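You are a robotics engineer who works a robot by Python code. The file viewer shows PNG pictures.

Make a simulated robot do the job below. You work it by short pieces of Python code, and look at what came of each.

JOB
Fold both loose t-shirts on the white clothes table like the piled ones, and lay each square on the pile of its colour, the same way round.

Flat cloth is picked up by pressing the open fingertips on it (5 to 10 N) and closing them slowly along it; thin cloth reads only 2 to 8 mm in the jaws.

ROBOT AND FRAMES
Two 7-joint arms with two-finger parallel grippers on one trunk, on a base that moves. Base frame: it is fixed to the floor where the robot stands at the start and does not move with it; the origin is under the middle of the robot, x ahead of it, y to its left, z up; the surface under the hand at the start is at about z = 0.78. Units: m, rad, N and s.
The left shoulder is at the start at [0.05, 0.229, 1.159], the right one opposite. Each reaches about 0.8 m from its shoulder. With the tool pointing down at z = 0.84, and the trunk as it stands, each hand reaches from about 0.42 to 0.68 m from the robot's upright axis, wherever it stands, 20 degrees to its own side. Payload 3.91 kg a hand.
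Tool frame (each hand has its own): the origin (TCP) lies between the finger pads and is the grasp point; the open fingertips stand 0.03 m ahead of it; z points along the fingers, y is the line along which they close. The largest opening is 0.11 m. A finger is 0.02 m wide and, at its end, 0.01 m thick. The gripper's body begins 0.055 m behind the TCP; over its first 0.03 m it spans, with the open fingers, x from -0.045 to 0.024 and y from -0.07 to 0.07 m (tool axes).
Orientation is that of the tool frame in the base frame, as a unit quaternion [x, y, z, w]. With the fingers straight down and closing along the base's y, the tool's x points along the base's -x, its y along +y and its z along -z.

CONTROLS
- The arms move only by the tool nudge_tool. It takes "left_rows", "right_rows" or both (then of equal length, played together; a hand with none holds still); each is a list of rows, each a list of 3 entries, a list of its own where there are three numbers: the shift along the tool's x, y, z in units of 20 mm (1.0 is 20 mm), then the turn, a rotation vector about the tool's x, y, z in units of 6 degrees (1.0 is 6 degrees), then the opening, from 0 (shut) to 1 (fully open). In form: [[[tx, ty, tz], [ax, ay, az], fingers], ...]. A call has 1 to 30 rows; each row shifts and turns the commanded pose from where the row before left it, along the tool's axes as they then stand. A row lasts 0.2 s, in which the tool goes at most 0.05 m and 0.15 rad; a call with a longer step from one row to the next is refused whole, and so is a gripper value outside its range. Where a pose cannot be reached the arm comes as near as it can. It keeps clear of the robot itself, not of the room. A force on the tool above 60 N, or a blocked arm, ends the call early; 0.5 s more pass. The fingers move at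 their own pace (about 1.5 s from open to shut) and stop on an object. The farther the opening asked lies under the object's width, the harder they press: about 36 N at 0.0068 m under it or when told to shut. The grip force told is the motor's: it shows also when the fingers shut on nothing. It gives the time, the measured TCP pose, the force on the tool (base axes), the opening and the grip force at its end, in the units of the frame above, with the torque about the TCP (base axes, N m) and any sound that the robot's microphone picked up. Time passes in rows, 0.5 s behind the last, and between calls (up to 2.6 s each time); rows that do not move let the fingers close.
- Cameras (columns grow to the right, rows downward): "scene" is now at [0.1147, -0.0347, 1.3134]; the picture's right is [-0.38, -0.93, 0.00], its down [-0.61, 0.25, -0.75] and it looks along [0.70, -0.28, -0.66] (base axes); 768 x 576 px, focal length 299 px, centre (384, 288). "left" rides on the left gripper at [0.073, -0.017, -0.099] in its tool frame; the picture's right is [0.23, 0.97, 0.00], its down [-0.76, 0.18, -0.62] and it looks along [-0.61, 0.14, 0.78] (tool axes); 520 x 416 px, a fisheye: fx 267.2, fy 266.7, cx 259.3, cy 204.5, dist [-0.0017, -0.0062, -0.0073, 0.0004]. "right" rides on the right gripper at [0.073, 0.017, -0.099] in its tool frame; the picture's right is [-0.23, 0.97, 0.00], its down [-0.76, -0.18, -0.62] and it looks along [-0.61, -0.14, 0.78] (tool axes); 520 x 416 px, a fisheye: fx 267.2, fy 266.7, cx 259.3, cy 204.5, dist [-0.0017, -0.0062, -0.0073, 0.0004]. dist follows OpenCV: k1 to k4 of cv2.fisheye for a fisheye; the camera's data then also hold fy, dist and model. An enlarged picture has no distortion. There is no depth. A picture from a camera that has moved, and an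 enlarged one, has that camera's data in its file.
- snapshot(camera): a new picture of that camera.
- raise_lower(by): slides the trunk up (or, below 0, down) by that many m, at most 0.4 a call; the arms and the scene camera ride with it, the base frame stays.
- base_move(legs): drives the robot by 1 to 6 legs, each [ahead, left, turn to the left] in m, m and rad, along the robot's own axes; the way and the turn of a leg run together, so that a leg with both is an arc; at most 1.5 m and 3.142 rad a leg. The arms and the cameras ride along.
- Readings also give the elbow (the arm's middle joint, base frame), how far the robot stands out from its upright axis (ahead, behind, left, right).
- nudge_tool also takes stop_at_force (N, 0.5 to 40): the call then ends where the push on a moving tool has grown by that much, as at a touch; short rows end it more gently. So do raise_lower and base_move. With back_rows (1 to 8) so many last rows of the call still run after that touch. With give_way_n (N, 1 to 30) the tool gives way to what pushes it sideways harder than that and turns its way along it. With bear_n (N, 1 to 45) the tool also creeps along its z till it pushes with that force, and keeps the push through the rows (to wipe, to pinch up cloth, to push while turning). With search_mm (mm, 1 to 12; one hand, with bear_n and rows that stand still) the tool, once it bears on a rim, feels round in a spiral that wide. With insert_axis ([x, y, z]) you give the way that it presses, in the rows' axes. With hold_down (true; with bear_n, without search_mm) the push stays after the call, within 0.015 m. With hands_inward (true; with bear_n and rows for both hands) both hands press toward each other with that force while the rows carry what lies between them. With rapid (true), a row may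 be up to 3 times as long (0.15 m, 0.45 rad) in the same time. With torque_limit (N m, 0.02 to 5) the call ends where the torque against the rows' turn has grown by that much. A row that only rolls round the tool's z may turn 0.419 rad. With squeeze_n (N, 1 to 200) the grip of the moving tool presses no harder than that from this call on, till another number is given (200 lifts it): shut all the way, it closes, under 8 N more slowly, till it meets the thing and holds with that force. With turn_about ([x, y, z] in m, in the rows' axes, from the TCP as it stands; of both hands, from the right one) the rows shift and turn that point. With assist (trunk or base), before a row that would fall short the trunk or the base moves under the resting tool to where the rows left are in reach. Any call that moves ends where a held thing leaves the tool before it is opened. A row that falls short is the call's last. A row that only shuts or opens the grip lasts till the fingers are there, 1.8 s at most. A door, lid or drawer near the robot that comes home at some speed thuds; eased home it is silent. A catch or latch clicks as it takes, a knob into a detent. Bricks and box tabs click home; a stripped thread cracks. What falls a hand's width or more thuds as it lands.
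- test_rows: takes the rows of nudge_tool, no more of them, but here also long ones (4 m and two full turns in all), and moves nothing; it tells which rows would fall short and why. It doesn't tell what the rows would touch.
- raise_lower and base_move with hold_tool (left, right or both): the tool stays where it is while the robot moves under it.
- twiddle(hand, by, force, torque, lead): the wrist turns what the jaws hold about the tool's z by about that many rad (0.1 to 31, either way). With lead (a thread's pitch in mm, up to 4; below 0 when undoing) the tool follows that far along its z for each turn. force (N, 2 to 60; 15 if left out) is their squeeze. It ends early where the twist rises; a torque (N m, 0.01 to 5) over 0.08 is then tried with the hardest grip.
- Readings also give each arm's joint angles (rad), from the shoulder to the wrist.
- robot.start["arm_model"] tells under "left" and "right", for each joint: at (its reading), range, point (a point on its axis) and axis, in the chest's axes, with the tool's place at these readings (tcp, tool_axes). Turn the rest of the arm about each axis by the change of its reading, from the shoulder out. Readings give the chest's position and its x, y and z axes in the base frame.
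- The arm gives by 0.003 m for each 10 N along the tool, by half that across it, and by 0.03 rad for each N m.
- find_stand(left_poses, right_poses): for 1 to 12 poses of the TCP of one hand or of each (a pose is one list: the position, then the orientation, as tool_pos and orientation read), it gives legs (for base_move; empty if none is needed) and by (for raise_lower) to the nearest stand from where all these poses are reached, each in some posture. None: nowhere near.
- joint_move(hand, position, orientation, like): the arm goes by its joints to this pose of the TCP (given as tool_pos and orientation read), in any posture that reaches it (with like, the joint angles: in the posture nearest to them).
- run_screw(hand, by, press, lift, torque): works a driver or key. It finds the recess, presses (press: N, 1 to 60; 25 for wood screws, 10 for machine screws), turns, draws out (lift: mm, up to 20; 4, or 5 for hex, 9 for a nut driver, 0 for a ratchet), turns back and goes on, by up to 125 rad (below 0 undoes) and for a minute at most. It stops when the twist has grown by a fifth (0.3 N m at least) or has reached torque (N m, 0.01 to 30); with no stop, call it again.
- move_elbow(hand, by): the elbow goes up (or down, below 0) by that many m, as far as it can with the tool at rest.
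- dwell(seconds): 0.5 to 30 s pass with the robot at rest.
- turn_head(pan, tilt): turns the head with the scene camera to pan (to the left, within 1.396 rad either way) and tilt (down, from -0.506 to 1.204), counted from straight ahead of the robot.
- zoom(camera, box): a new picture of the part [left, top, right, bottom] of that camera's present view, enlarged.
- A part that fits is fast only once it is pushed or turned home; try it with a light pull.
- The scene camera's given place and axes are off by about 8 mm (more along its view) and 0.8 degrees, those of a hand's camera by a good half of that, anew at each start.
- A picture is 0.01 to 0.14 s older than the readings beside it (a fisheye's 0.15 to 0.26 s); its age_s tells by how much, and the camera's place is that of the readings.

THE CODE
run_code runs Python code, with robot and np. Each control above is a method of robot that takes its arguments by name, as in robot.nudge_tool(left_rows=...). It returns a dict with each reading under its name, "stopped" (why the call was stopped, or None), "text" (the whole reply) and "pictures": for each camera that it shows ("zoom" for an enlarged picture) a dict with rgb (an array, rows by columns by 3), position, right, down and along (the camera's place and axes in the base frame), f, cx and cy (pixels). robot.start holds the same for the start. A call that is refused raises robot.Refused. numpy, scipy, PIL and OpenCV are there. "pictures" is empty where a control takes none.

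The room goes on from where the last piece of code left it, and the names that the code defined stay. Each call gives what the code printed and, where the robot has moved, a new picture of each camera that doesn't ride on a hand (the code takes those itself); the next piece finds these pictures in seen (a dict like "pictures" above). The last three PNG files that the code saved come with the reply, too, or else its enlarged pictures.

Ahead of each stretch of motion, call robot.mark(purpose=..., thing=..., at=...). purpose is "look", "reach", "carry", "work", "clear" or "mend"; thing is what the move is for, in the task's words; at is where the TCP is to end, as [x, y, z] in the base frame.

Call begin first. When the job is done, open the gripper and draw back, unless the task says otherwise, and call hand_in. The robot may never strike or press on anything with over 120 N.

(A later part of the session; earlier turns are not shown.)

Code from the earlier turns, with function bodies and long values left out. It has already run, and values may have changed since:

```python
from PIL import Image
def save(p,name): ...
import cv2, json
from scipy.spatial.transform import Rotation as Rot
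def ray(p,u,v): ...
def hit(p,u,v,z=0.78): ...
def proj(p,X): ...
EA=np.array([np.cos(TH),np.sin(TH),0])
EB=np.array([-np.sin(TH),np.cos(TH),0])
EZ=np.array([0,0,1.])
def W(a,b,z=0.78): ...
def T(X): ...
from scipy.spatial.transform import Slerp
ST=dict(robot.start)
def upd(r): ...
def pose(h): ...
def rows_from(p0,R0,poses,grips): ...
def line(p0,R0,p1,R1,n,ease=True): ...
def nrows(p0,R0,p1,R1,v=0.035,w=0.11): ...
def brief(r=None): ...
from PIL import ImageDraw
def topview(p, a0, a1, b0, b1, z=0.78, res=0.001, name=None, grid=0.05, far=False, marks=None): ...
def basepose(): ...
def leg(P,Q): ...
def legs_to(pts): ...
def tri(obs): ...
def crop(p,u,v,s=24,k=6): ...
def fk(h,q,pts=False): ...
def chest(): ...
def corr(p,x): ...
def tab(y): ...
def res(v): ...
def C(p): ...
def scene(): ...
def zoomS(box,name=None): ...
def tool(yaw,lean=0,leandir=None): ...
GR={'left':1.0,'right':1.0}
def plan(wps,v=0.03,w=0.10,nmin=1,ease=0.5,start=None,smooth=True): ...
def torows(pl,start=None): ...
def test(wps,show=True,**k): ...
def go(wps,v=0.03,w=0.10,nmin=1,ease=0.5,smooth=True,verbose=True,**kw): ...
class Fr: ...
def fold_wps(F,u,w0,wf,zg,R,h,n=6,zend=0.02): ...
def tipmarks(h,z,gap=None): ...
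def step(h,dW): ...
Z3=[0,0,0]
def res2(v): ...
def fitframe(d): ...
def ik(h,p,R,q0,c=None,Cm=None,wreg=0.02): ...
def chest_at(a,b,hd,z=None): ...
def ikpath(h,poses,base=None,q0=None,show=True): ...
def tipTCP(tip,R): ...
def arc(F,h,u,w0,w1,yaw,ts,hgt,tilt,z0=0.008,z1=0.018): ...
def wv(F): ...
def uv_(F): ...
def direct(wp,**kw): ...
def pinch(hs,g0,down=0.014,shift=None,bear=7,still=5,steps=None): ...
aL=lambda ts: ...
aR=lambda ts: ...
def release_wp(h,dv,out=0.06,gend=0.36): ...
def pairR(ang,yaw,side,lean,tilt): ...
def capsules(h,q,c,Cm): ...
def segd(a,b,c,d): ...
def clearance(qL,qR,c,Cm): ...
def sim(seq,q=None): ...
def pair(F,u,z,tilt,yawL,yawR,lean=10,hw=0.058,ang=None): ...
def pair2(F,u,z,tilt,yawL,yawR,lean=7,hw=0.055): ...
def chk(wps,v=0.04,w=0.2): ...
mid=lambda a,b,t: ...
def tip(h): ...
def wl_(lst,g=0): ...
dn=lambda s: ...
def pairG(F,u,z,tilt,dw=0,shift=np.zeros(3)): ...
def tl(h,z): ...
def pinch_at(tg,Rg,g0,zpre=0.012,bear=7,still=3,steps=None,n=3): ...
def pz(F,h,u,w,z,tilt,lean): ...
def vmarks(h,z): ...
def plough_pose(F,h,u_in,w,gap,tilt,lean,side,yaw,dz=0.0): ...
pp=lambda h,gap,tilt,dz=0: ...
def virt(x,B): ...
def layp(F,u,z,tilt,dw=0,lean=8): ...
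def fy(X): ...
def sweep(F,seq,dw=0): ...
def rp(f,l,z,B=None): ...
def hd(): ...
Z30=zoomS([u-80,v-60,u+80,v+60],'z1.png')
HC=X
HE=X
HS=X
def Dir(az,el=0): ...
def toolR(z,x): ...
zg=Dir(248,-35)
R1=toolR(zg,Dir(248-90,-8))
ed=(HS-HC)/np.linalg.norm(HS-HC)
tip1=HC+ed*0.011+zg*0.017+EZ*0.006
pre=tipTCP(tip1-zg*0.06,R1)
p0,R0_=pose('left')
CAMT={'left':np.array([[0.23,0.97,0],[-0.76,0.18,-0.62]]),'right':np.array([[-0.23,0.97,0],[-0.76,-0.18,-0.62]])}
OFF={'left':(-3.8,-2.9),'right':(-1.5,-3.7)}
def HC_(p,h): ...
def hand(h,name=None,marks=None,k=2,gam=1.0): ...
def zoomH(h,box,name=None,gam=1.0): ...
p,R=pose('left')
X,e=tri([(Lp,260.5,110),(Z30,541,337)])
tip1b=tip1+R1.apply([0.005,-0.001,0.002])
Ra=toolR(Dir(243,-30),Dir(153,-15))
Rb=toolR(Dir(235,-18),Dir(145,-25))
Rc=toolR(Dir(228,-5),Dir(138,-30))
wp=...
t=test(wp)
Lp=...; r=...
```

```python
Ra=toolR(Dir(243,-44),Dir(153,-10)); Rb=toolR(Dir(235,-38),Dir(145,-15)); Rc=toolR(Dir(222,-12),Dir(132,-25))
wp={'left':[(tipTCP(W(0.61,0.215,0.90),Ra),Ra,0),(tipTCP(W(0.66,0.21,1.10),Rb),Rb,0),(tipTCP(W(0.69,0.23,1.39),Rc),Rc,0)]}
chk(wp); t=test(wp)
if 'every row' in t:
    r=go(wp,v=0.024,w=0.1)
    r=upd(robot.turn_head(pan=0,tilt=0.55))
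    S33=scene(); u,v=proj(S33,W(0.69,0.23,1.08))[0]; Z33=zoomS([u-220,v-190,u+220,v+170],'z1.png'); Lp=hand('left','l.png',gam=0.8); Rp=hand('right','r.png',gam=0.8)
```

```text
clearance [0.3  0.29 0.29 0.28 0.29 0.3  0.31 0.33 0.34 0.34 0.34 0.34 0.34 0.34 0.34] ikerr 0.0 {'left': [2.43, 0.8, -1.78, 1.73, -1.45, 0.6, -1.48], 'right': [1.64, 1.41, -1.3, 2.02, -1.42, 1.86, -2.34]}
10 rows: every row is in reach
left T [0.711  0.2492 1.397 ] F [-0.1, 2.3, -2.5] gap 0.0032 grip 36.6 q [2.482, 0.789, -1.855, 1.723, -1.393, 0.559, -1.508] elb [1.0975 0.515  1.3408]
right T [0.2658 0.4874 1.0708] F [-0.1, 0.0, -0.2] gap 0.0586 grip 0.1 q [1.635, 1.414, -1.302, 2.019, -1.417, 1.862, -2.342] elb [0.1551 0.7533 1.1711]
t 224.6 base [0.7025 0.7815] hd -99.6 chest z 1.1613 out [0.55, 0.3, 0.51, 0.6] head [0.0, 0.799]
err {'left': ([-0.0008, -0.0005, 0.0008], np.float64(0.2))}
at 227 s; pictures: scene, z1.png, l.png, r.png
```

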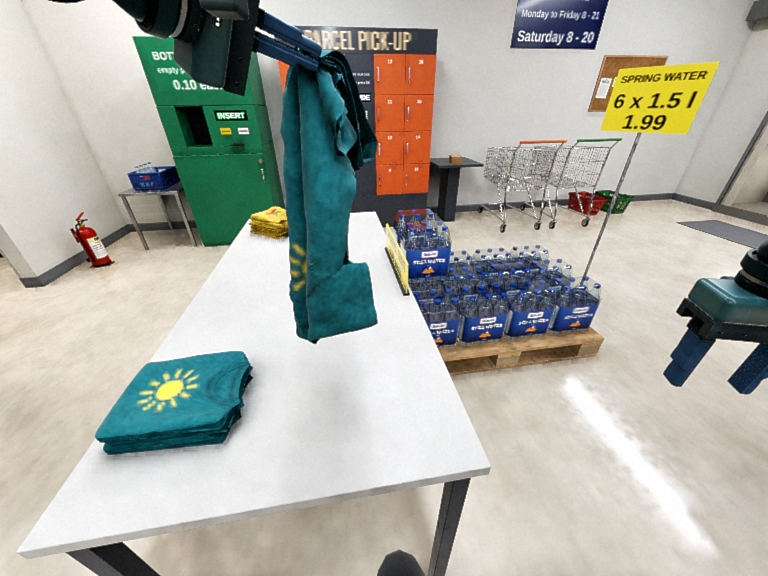

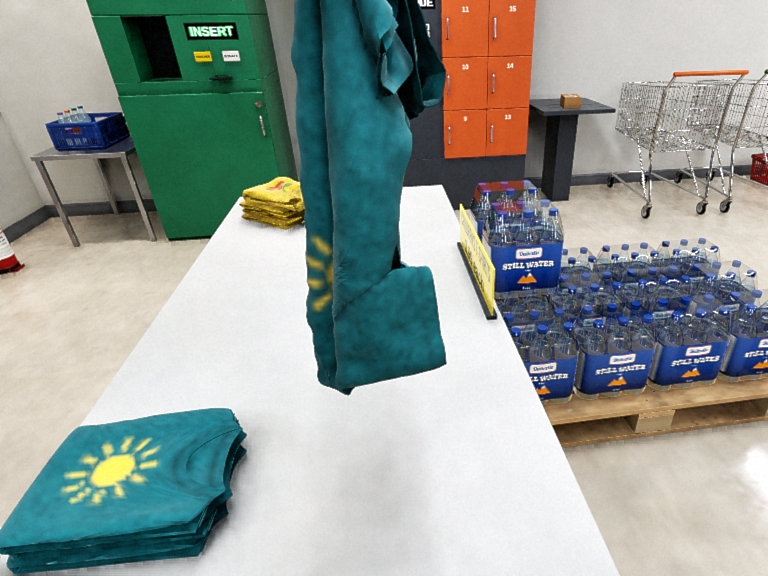

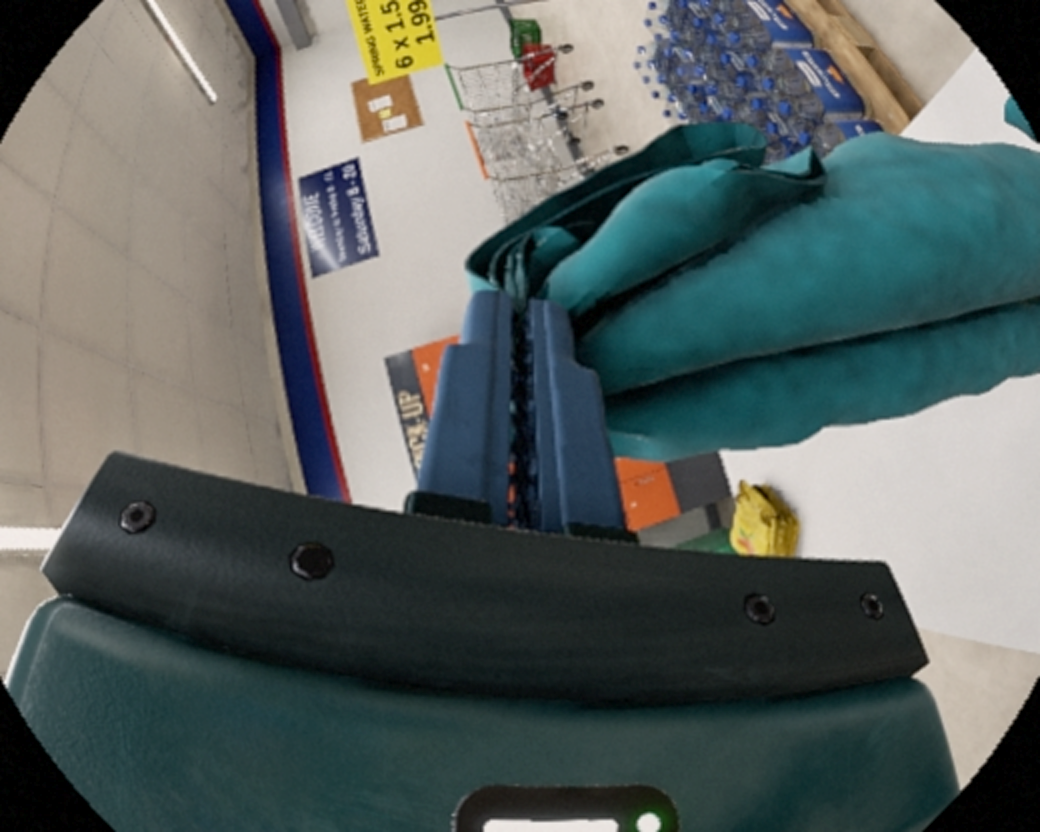

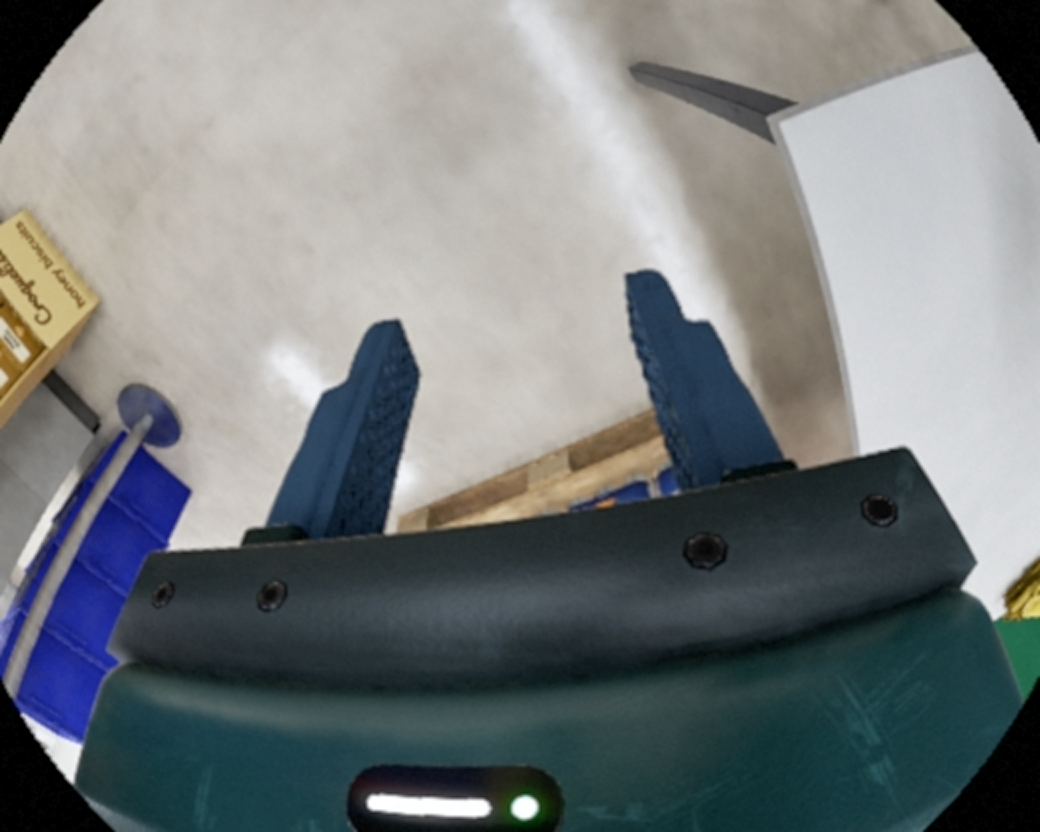

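```python
def zoomG(box,name,gam=0.7):
    p=zoomS(box); Image.fromarray((255*(p['rgb']/255.)**gam).astype(np.uint8)).save(name); return p
Z34=zoomG([240,35,440,185],'z1.png'); Z35=zoomG([250,225,420,352],'z2.png'); Z36=zoomH('left',[220,30,460,222],'z3.png',0.6)
```

```text
at 227 s; pictures: z1.png, z2.png, z3.png
```

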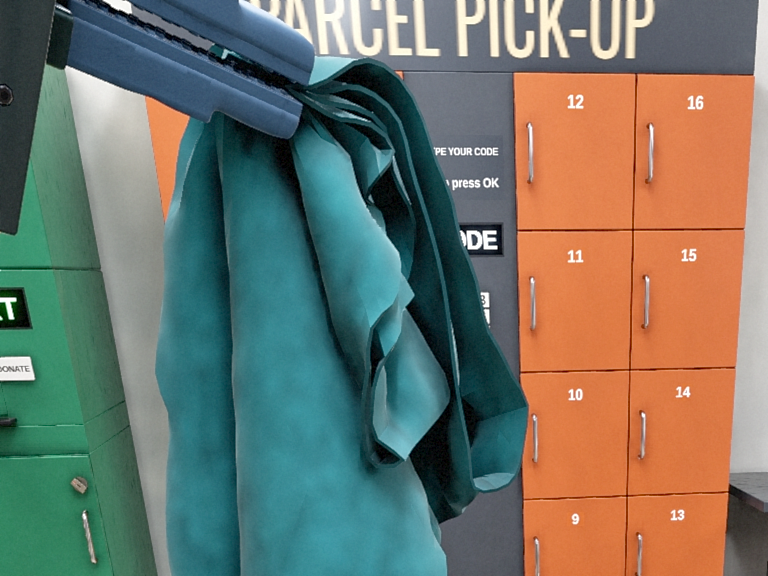

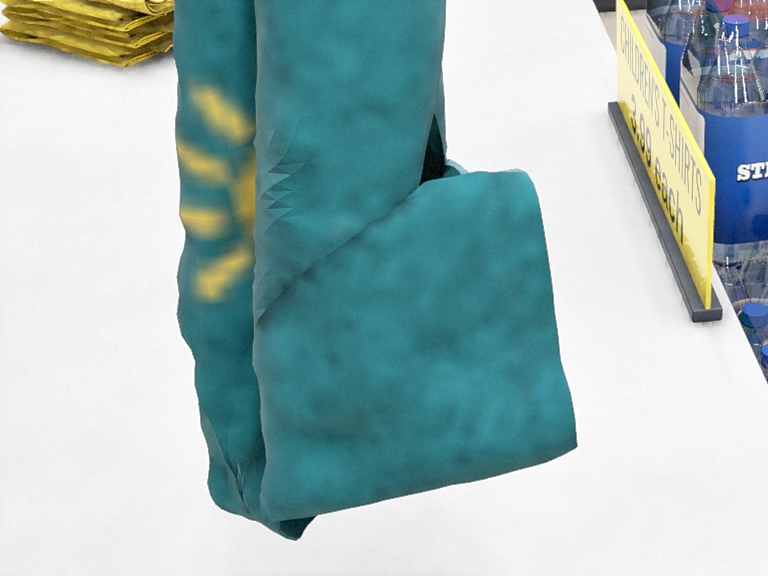

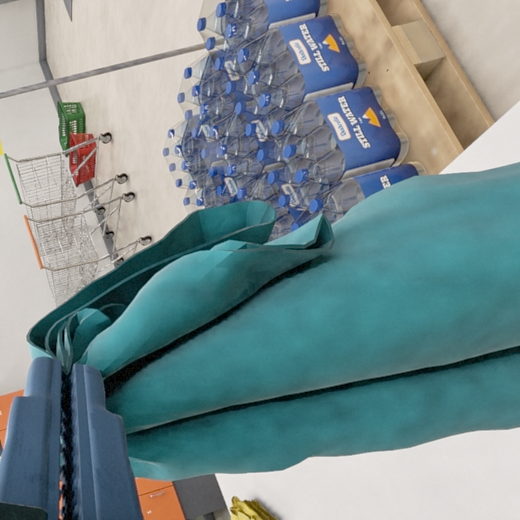

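```python
robot.mark(purpose='carry',thing='teal t-shirt to the free middle of the table',at=W(0.95,-0.30,1.39).tolist())
lg=legs_to([(1.40,0.84,210),(1.65,0.38,188),(1.50,-0.25,180)]); print(lg)
r=upd(robot.base_move(legs=lg)); brief(r)
Z34=zoomG([240,35,440,185],'z1.png'); Z35=zoomG([250,225,420,352],'z2.png'); Z36=zoomH('left',[220,30,460,222],'z3.png',0.6)
```

```text
[[-0.4610223658928617, 0.5570079110505889, -0.8790410453983366], [-0.08715269632165407, 0.5195161559456836, -0.3839724354387526], [0.19373852399534228, 0.618504177237393, -0.13962634015954656]]
left T [ 0.9809 -0.3449  1.3967] F [2.5, 0.3, -2.7] gap 0.0029 grip 36.3 q [2.482, 0.791, -1.855, 1.723, -1.393, 0.559, -1.508] elb [ 1.311  -0.6763  1.341 ]
right T [1.136  0.1363 1.0712] F [-0.1, 0.1, -0.1] gap 0.0586 grip 0.1 q [1.635, 1.414, -1.302, 2.019, -1.417, 1.862, -2.342] elb [1.3776 0.2926 1.171 ]
t 242.7 base [ 1.5008 -0.24  ] hd 181.0 chest z 1.1613 out [0.55, 0.3, 0.51, 0.6] head [0.0, 0.548]
at 244 s; pictures: scene, z1.png, z2.png, z3.png
```

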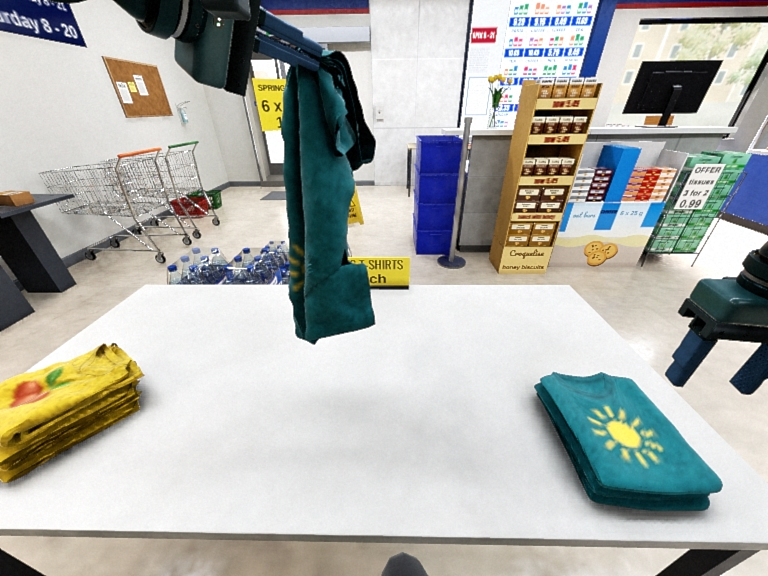

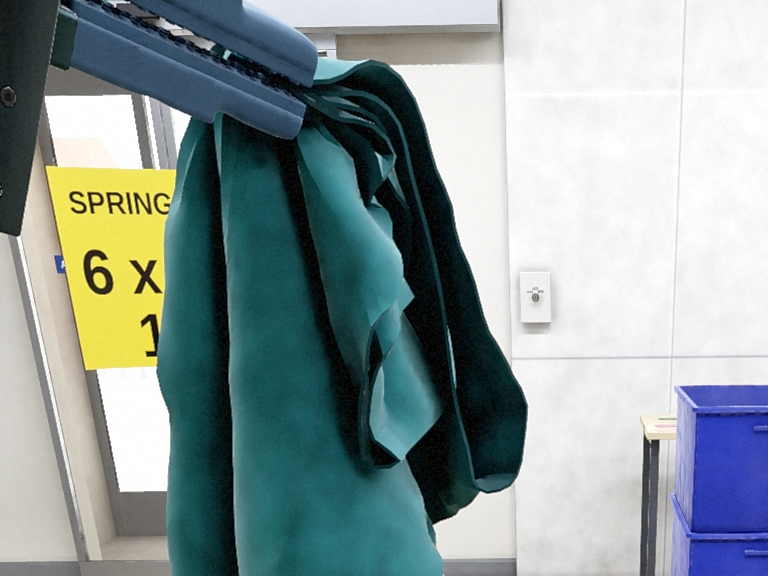

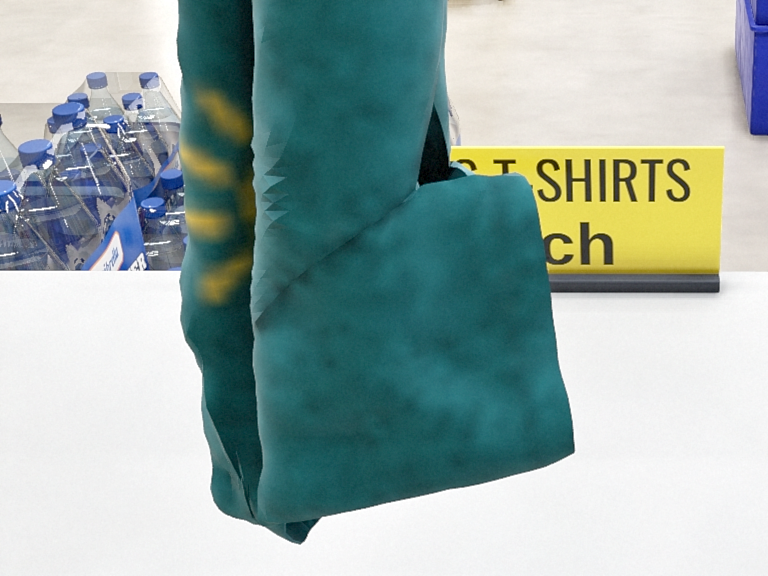

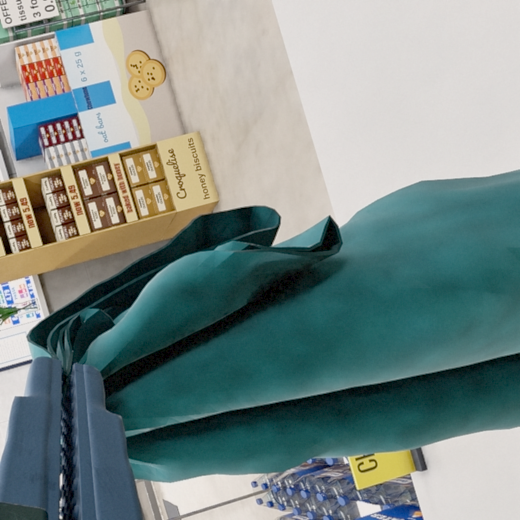

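```python
def rob(X):
    P=basepose(); t=T(X); d=t[...,:2]-P[:2]; c,s=np.cos(P[2]),np.sin(P[2]); return np.stack([d[...,0]*c+d[...,1]*s,-d[...,0]*s+d[...,1]*c,t[...,2]],-1)
print('tip',rob(tip('left')))
for n,o in dict(near_a=[(Z34,404,460),(Z36,330,217)],near_b=[(Z34,372,468),(Z36,340,251)],near_up=[(Z34,413,297),(Z36,235,242)],near_c=[(Z34,441,405),(Z36,283,240)],far_a=[(Z34,515,483),(Z36,276,212)],far_b=[(Z34,478,490),(Z36,275,238)],far_up=[(Z34,526,405),(Z36,232,208)]).items():
    X,e=tri(o); print(n,rob(X),e)
Z37=zoomG([315,95,395,185],'z1.png',0.55); Z38=zoomH('left',[330,45,430,125],'z2.png',0.55)
```

```text
tip [0.5444 0.0774 1.3904]
near_a [0.5229 0.0498 1.2862] [array([-2.3,  1.7]), array([-2.4, -1.5])]
near_b [0.526  0.061  1.2834] [array([-2.5,  1.6]), array([-2.5, -1.7])]
near_up [0.5175 0.0473 1.3287] [array([-16.2,  16. ]), array([-17.5, -10.9])]
near_c [0.537  0.043  1.2976] [array([-17. ,  13.4]), array([-15.3, -10.7])]
far_a [0.571  0.0181 1.2691] [array([-10.6,   9.1]), array([-9.1, -5.7])]
far_b [0.5759 0.0301 1.2677] [array([-4.9,  4.1]), array([-4.2, -2.6])]
far_up [0.5639 0.0138 1.2948] [array([-12.3,  12.7]), array([-11.5,  -6.5])]
at 244 s; pictures: z1.png, z2.png
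```

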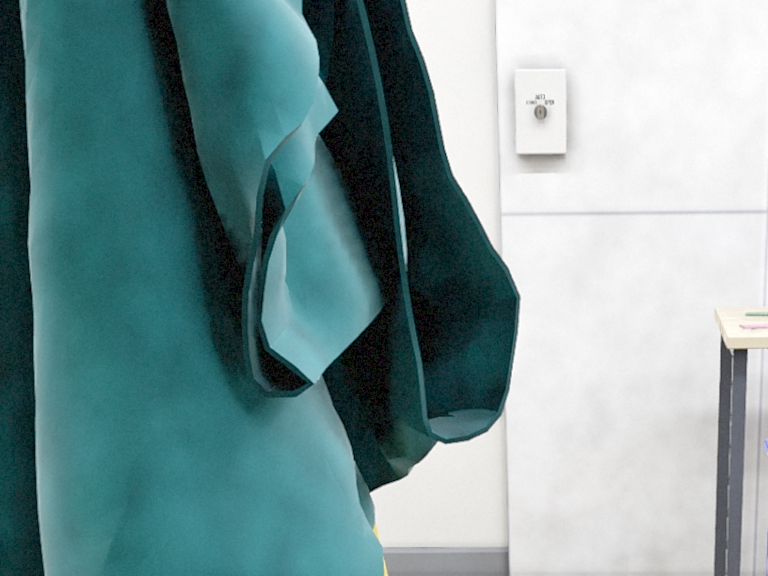

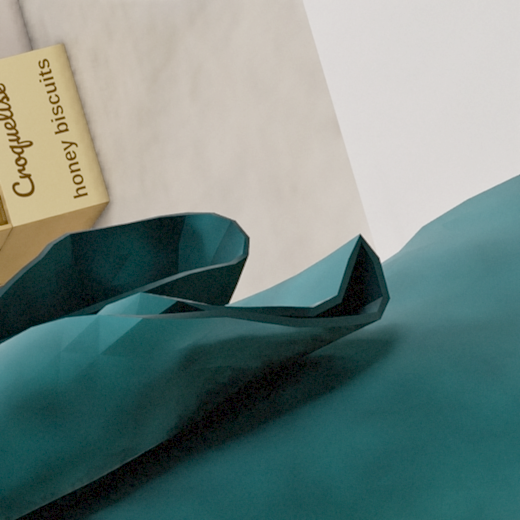

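```python
H=hd()
C2=rp(0.573,0.023,1.267)
z2=Dir(H+25,22); R2=toolR(z2,EZ)
tip2=C2+z2*0.024+R2.apply([0.008,0,0])
pre=tipTCP(tip2-z2*0.085,R2)
p0,R0_=pose('right'); print('angle',np.degrees((R0_.inv()*R2).magnitude()))
Rm=toolR(Dir(H+35,-45),Dir(H+125,25)); 
best=None
for Rm in [toolR(Dir(H+35,-40),Dir(H+125,20)),toolR(Dir(H+60,-40),Dir(H+130,40)),toolR(Dir(H+10,-40),Dir(H+100,20)),toolR(Dir(H-20,-30),Dir(H+70,10))]:
    wp={'right':[(rp(0.46,-0.18,1.14),Rm,0.4),(pre,R2,0.34)]}
    chk(wp); t=test({'right':wp['right']+[(tipTCP(tip2,R2),R2,0.34)]},v=0.04,w=0.14)
```

```text
angle 160.7261259963489
clearance [0.34 0.34 0.34 0.34 0.34 0.3  0.27 0.25 0.24 0.23 0.22 0.2  0.18 0.17 0.16 0.15] ikerr 0.0076 {'left': [2.48, 0.79, -1.86, 1.72, -1.39, 0.56, -1.51], 'right': [0.42, -0.37, -0.26, 2.16, -2.83, 0.73, -0.42]}
24 rows: right hand would fall short: row 19, 20, 21, 22, 23, 24 (row 19: the arm would meet the robot's body; short by 0.007 m and 0.07 rad; another posture of the arm reaches the last pose; with assist the robot looks for a place from which the rows are in reach)
clearance [0.34 0.34 0.34 0.34 0.34 0.32 0.29 0.27 0.26 0.25 0.22 0.19 0.17 0.16 0.15] ikerr 0.0076 {'left': [2.48, 0.79, -1.86, 1.72, -1.39, 0.56, -1.51], 'right': [0.42, -0.37, -0.26, 2.16, -2.83, 0.73, -0.42]}
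23 rows: right hand would fall short: row 19, 20, 21, 22, 23 (row 19: the arm would meet the robot's body; short by 0.014 m and 0.105 rad; another posture of the arm reaches the last pose; with assist the robot looks for a place from which the rows are in reach)
clearance [0.34 0.34 0.34 0.34 0.34 0.32 0.29 0.25 0.23 0.22 0.21 0.2  0.2  0.19 0.17 0.16 0.15] ikerr 0.0076 {'left': [2.48, 0.79, -1.86, 1.72, -1.39, 0.56, -1.51], 'right': [0.42, -0.37, -0.26, 2.16, -2.83, 0.73, -0.42]}
26 rows: right hand would fall short: row 19, 20, 21, 22, 23, 24, 25, 26 (row 19: joint 5 at its end (1 is at the shoulder); short by 0.005 m and 0.035 rad; another posture of the arm reaches the last pose; with assist the robot looks for a place from which the rows are in reach)
clearance [0.34 0.34 0.34 0.34 0.34 0.34 0.32 0.29 0.26 0.24 0.21 0.2  0.19 0.18 0.18 0.18 0.17 0.16 0.15 0.14] ikerr 0.0187 {'left': [2.48, 0.79, -1.86, 1.72, -1.39, 0.56, -1.51], 'right': [2.72, -0.19, -2.54, 2.17, -2.83, 1.45, 2.95]}
30 rows: right hand would fall short: row 22, 23, 24, 25, 26, 27, 28, 29, 30 (row 22: joint 5 at its end (1 is at the shoulder); short by 0.007 m and 0.07 rad; another posture of the arm reaches the last pose; with assist the robot looks for a place from which the rows are in reach)
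at 244 s; pictures: scene
```

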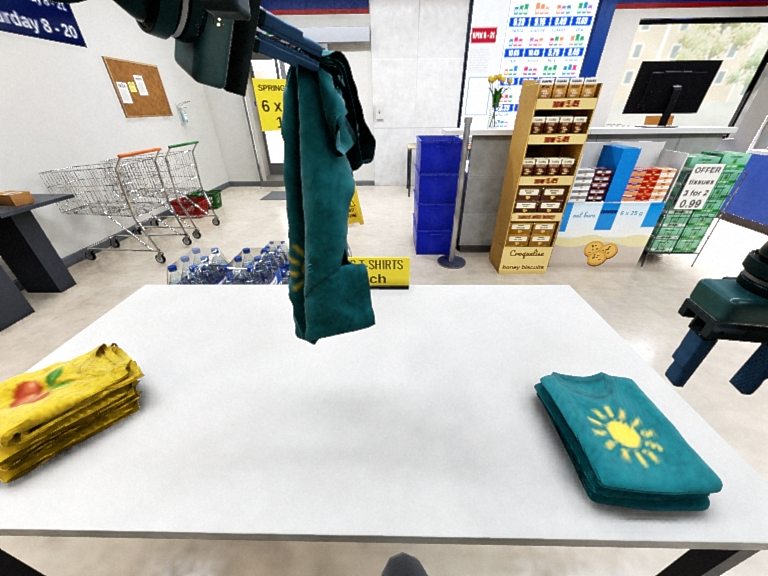

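```python
def ok(wps,**k):
    t=test(wps,show=False,**k); return 'every row' in t,t
import itertools
for az,el in itertools.product((25,35,45,55,65),(0,10,20)):
    z2=Dir(H+az,el); R2=toolR(z2,EZ); tip2=C2+z2*0.024; pre=tipTCP(tip2-z2*0.085,R2)
    Rm=toolR(Dir(H+az+15,-40),Dir(H+az+75,35))
    Rf=toolR(Dir(H+70,-50),Dir(H+90,40))
    w=[(rp(0.46,-0.2,1.14),Rm,0.4),(pre,R2,0.34),(tipTCP(tip2,R2),R2,0.34),(tipTCP(rp(0.54,-0.04,1.28),Rf),Rf,0)]
    o,t=ok({'right':w},v=0.04,w=0.14); print(az,el,o,'' if o else t[:110])
```

```text
25 0 True 
25 10 False right hand would fall short: row 17, 18, 19 (row 17: joint 5 at its end (1 is at the shoulder); short by 0.033
25 20 False right hand would fall short: row 17, 18, 19, 20 (row 17: the arm would meet the robot's body; short by 0.031 m
35 0 True 
35 10 True 
35 20 True 
45 0 True 
45 10 True 
45 20 True 
55 0 True 
55 10 True 
55 20 True 
65 0 True 
65 10 True 
65 20 True
at 244 s; pictures: scene
```

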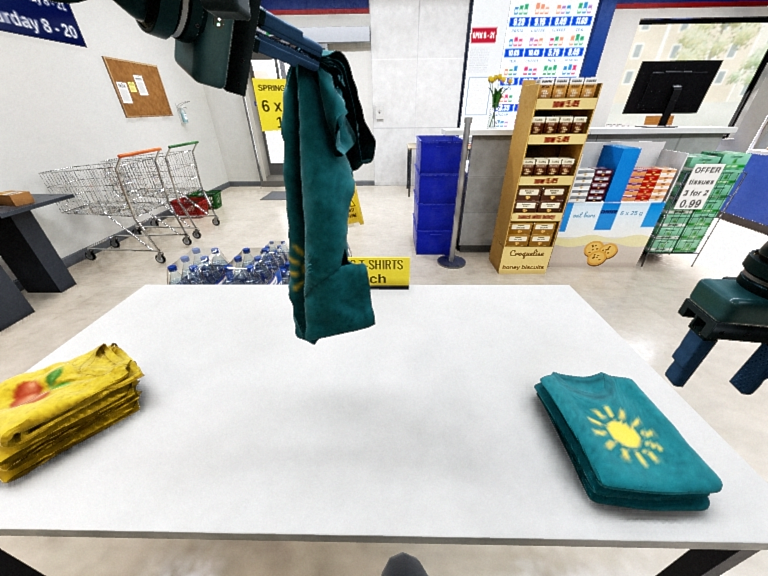

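```python
az,el=38,14
z2=Dir(H+az,el); R2=toolR(z2,EZ); tip2=C2+z2*0.024+R2.apply([0.008,0,0]); pre=tipTCP(tip2-z2*0.08,R2)
Rm=toolR(Dir(H+az+15,-40),Dir(H+az+75,35))
wp={'right':[(rp(0.46,-0.2,1.14),Rm,0.4),(pre,R2,0.34)]}
o,t=ok(wp,v=0.04,w=0.14); print(t)
if o:
    robot.mark(purpose='reach',thing='teal t-shirt: first hem corner',at=tipTCP(tip2,R2).tolist())
    r=go(wp,v=0.03,w=0.11)
    Rp=hand('right','r.png',[C2,tip2],gam=0.65); Z39=zoomG([290,80,470,215],'z1.png',0.6); Z40=zoomH('right',[170,40,350,184],'z2.png',0.6)
```

```text
every row is in reach
left T [ 0.9808 -0.3443  1.3966] F [2.1, 0.3, -2.7] gap 0.0029 grip 36.0 q [2.482, 0.789, -1.855, 1.721, -1.391, 0.56, -1.508] elb [ 1.311  -0.6763  1.341 ]
right T [ 0.9955 -0.2208  1.2538] F [-0.7, -0.3, -0.1] gap 0.039 grip 0.1 q [0.92, 0.408, -0.646, 2.143, -2.864, 0.78, 0.653] elb [1.207  0.0988 0.9979]
t 250.0 base [ 1.5009 -0.24  ] hd 181.0 chest z 1.1606 out [0.55, 0.3, 0.51, 0.41] head [0.0, 0.548]
err {'right': ([0.0009, -0.0016, -0.0002], np.float64(0.1))}
at 250 s; pictures: scene, r.png, z1.png, z2.png
```

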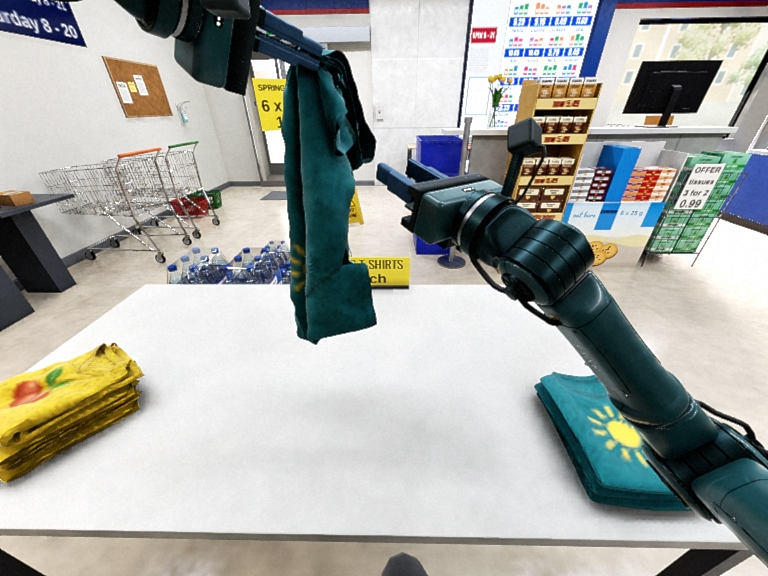

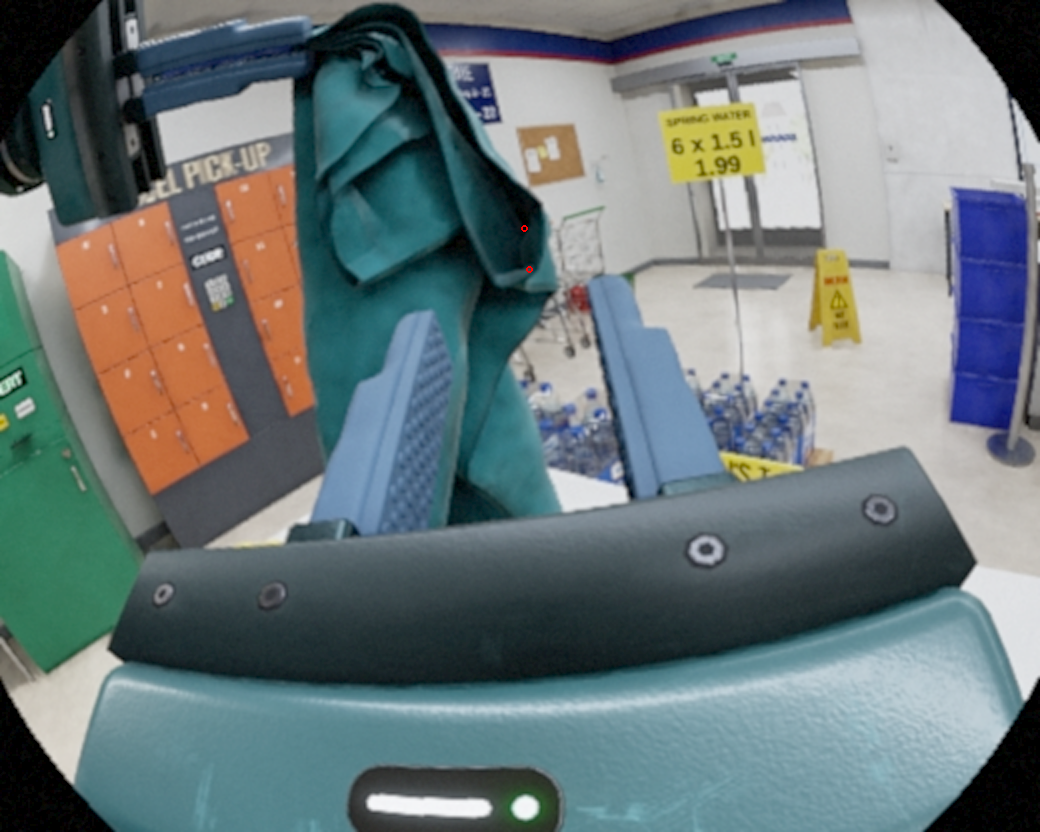

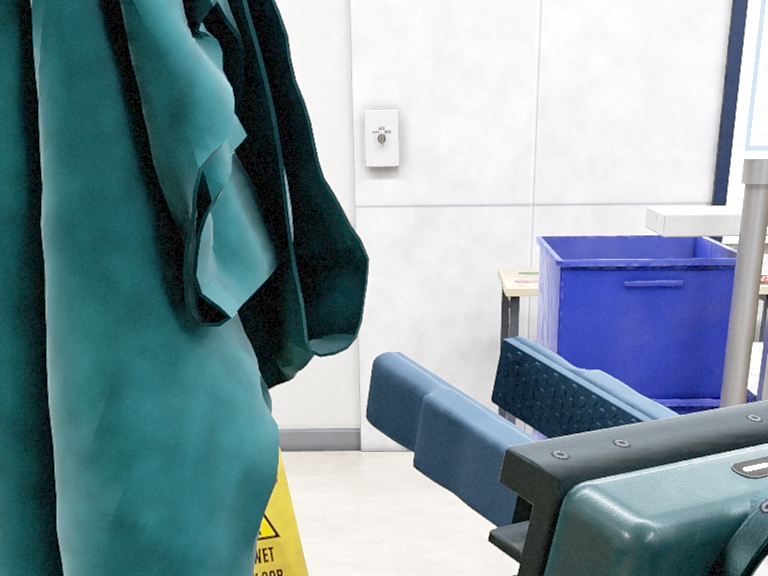

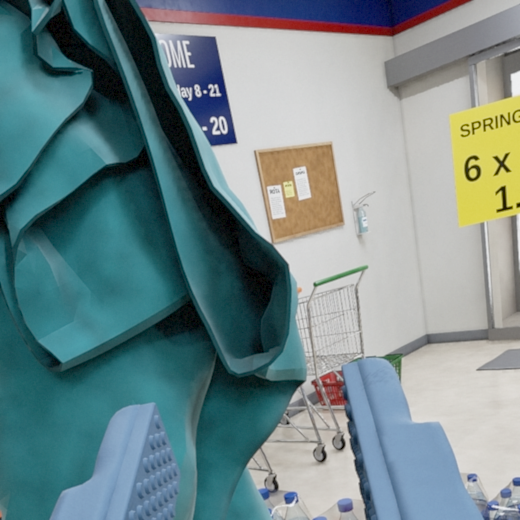

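```python
def intool(h,X): p,R=pose(h); return R.inv().apply(X-tip(h))
for n,o in dict(bl=[(Z40,235,375),(Z39,318,354)],br=[(Z40,283,350),(Z39,355,337)],bulge=[(Z40,289,266),(Z39,368,260)],back=[(Z40,305,378),(Z39,272,386)],leftmid=[(Z40,190,295),(Z39,296,260)],near=[(Z40,58,367),(Z39,233,316)]).items():
    X,e=tri(o); print(n,rob(X),intool('right',X),e)
# where the scene camera sees the right fingertips against where the arm reckons them
p,R=pose('right'); g=ST['right_finger_gap']/2
print(proj(Z39,[p+R.apply([0.01,y,0.03]) for y in(-g-0.01,-g,g,g+0.01)]))
```

```text
bl [0.56   0.0272 1.2673] [-0.0054 -0.0096  0.0484] [array([ -2.5, -10.8]), array([ 1.6, 10.4])]
br [0.5699 0.0154 1.2712] [-0.0019  0.0059  0.0498] [array([ -2. , -10.4]), array([1.2, 9.6])]
bulge [0.5748 0.011  1.2934] [0.0194 0.0123 0.0563] [array([ -1.6, -12.6]), array([ 0.1, 11.1])]
back [0.6171 0.0482 1.2483] [-0.0378  0.009   0.1   ] [array([-1.4, -6.3]), array([1.4, 6.9])]
leftmid [0.556  0.0331 1.2937] [ 0.02   -0.0166  0.0551] [array([ -3.6, -18.3]), array([ 0.9, 17.3])]
near [0.5176 0.0493 1.2839] [ 0.0154 -0.053   0.0331] [array([ -4. , -14.2]), array([ 1.7, 14. ])]
[[363.2648 382.5158]
 [390.349  378.3438]
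 [489.1633 363.1226]
 [512.887  359.4683]]
at 250 s; pictures: none, as the robot has not moved
```

```python
def shifted(p,d): q=dict(p); q['position']=np.array(p['position'])+d; return q
dR=-EZ*0.008+Dir(H+90)*0.004
Z39r=shifted(Z39,dR); PT={}
for n,o in dict(bl=[(Z40,235,375),(Z39r,318,354)],br=[(Z40,283,350),(Z39r,355,337)],bulge=[(Z40,289,266),(Z39r,368,260)],back=[(Z40,305,378),(Z39r,272,386)],leftmid=[(Z40,190,295),(Z39r,296,260)],near=[(Z40,58,367),(Z39r,233,316)]).items():
    X,e=tri(o); PT[n]=X; print(n,rob(X),intool('right',X),e)
```

```text
bl [0.5645 0.0319 1.2623] [-0.0119 -0.0105  0.0534] [array([0.3, 1.5]), array([-0.2, -1.6])]
br [0.5751 0.0199 1.2662] [-0.0084  0.0055  0.0553] [array([0.4, 2.5]), array([-0.2, -2.5])]
bulge [0.5793 0.015  1.289 ] [0.0137 0.0119 0.061 ] [array([0.3, 2.8]), array([ 0.1, -2.6])]
back [0.6233 0.0533 1.2428] [-0.0451  0.0088  0.1065] [array([0.6, 2.8]), array([-0.6, -3.3])]
leftmid [0.5596 0.0373 1.2894] [ 0.0145 -0.0178  0.0593] [array([-0.7, -3.4]), array([0.2, 3.3])]
near [0.5198 0.0537 1.2794] [ 0.01   -0.0552  0.0364] [array([0. , 0.2]), array([ 0. , -0.3])]
at 250 s; pictures: none, as the robot has not moved
```

```python
p,R=pose('right')
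r=go({'right':[(p+R.apply([0.0,-0.002,0.035]),R,0.42),(p+R.apply([0.0,-0.001,0.081]),R,0.42)]},v=0.016,verbose=False)
Rp=hand('right','r.png',gam=0.65); Z41=zoomG([290,80,470,215],'z1.png',0.6); brief(r)
```

```text
left T [ 0.9808 -0.3442  1.3966] F [2.1, 0.1, -2.6] gap 0.0029 grip 36.3 q [2.482, 0.791, -1.857, 1.724, -1.395, 0.557, -1.506] elb [ 1.311  -0.6763  1.341 ]
right T [ 0.9349 -0.2704  1.273 ] F [-0.5, -0.3, 0.0] gap 0.0458 grip 0.1 q [1.023, 0.192, -0.653, 1.834, -2.861, 0.702, 0.518] elb [1.178  0.0338 1.0148]
t 252.2 base [ 1.5009 -0.24  ] hd 181.0 chest z 1.1617 out [0.61, 0.3, 0.51, 0.34] head [0.0, 0.548]
at 252 s; pictures: scene, r.png, z1.png
```

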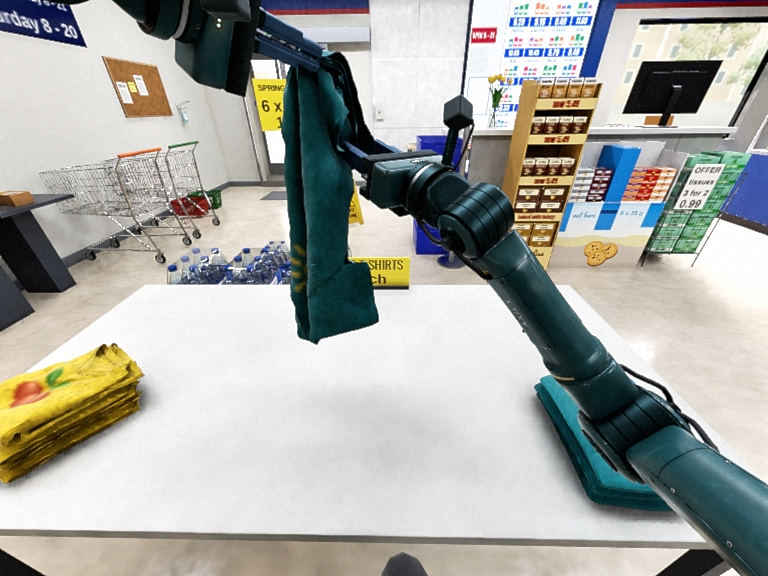

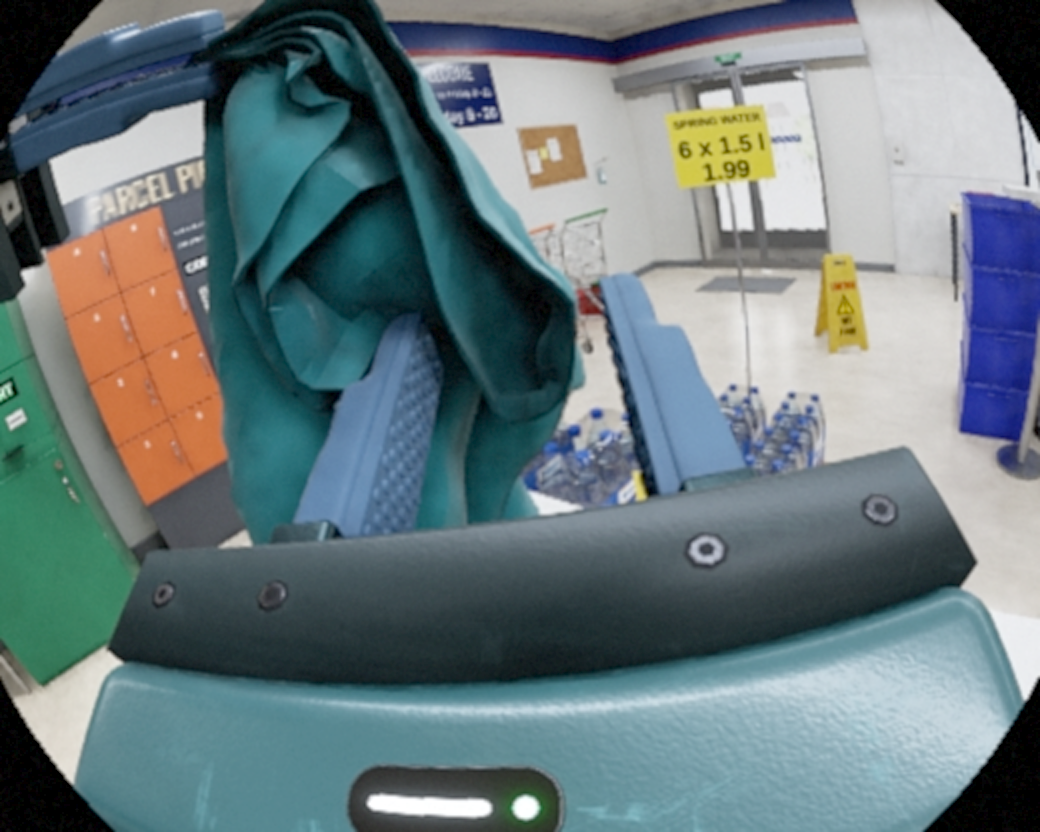

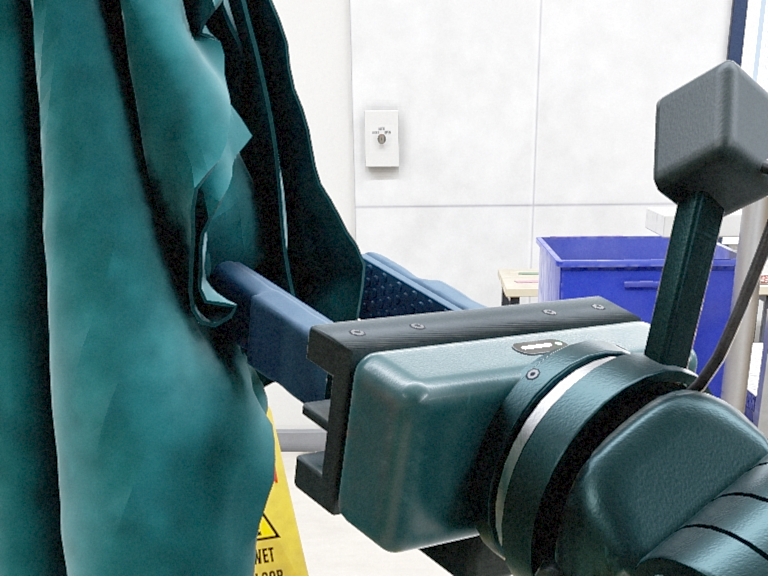

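```python
r=upd(robot.nudge_tool(right_rows=[[[0,0,-0.1],Z3,0.2],[Z3,Z3,0.0],[Z3,Z3,0.0]])); GR['right']=0; brief(r)
Rp=hand('right','r.png',gam=0.65)
print(rob(tip('right')),rob(tip('left')))
# final attitude: hem toward the left hand, fingers down and inward
RF=toolR(Dir(H+70,-45),Dir(H+100,40))
wp={'right':[(tipTCP(rp(0.585,-0.005,1.305),toolR(Dir(H+50,-12),Dir(H+90,75))),toolR(Dir(H+50,-12),Dir(H+90,75)),0),(tipTCP(rp(0.56,-0.04,1.34),RF),RF,0)]}
chk(wp); print(ok(wp,v=0.03,w=0.12))
```

```text
left T [ 0.9808 -0.3442  1.3966] F [2.1, 0.2, -2.6] gap 0.0029 grip 35.8 q [2.482, 0.791, -1.857, 1.724, -1.395, 0.557, -1.506] elb [ 1.311  -0.6763  1.341 ]
right T [ 0.9362 -0.2686  1.2732] F [-0.7, -0.3, -0.1] gap 0.0026 grip 35.9 q [1.019, 0.197, -0.651, 1.84, -2.855, 0.703, 0.518] elb [1.1783 0.036  1.0149]
t 253.7 base [ 1.5008 -0.2399] hd 181.0 chest z 1.1617 out [0.6, 0.3, 0.51, 0.34] head [0.0, 0.548]
[0.5881 0.0368 1.2804] [0.5446 0.0768 1.3903]
clearance [0.1  0.1  0.1  0.11 0.11 0.11 0.11] ikerr 0.0 {'left': [2.48, 0.79, -1.86, 1.72, -1.4, 0.56, -1.51], 'right': [1.88, 0.21, -0.71, 0.88, -1.57, 1.76, -0.77]}
(True, 'every row is in reach')
at 254 s; pictures: scene, r.png
```

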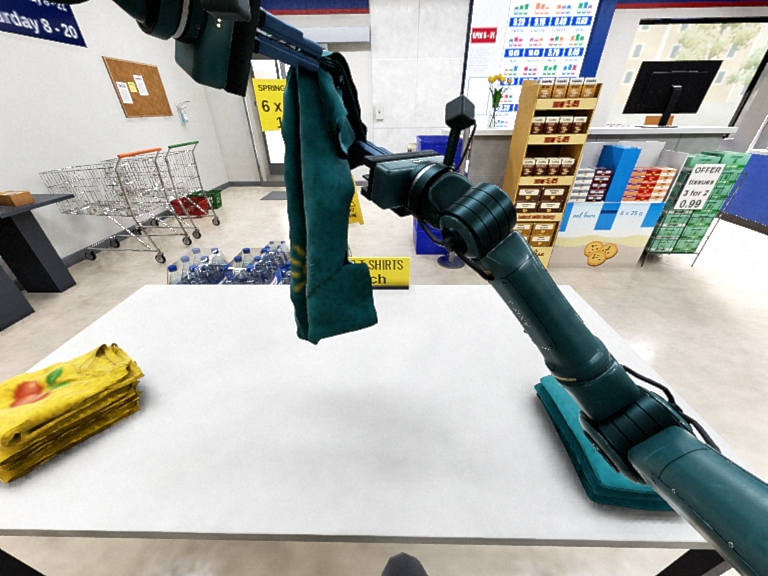

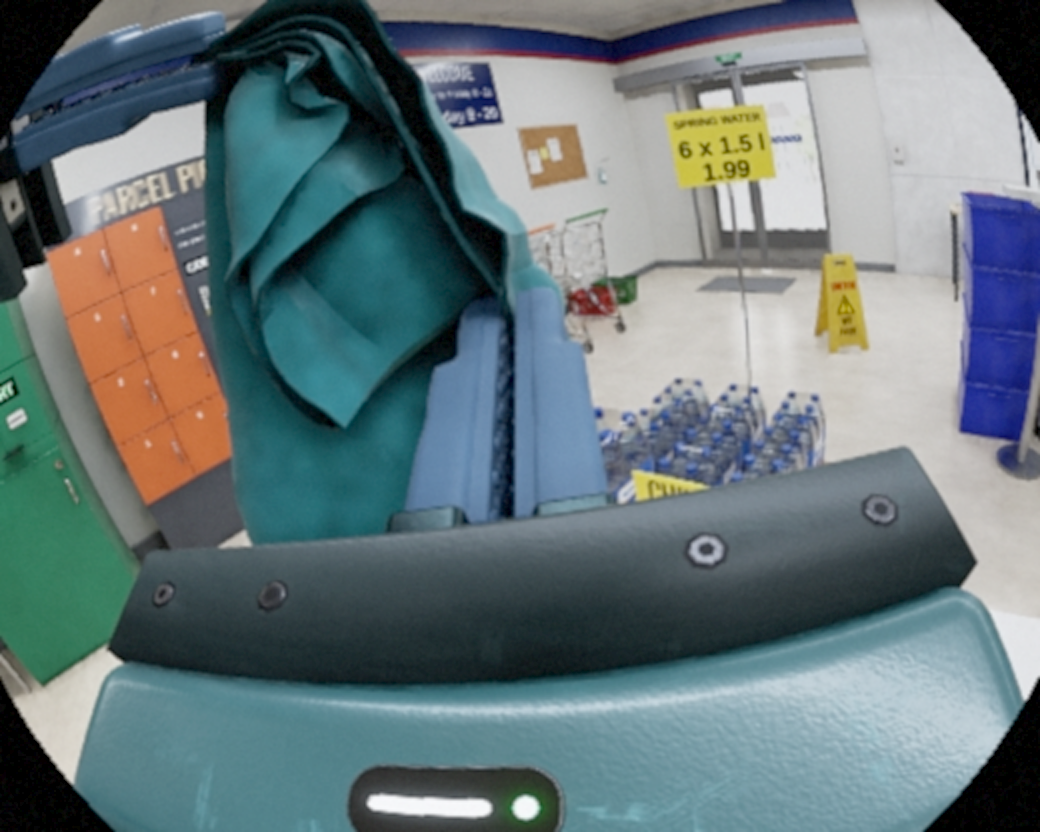

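```python
robot.mark(purpose='work',thing='teal t-shirt: spread the hem',at=wp['right'][-1][0].tolist())
r=go(wp,v=0.015,w=0.07)
Rp=hand('right','r.png',gam=0.65); Z42=zoomG([230,20,490,215],'z1.png',0.6); Lp=hand('left','l.png',gam=0.65)
```

```text
left T [ 0.9811 -0.3443  1.3967] F [2.5, 0.3, -2.7] gap 0.0029 grip 36.4 q [2.482, 0.791, -1.855, 1.723, -1.393, 0.559, -1.508] elb [ 1.311  -0.6763  1.341 ]
right T [ 0.9473 -0.1902  1.3612] F [-0.4, -0.3, 0.0] gap 0.0026 grip 36.4 q [1.913, 0.243, -0.831, 0.88, -1.454, 1.702, -0.773] elb [1.166  0.0463 1.276 ]
t 258.2 base [ 1.5009 -0.24  ] hd 181.0 chest z 1.1614 out [0.59, 0.3, 0.51, 0.36] head [0.0, 0.548]
err {'right': ([0.0002, -0.0006, -0.0], np.float64(0.2))}
at 259 s; pictures: scene, r.png, z1.png, l.png
```

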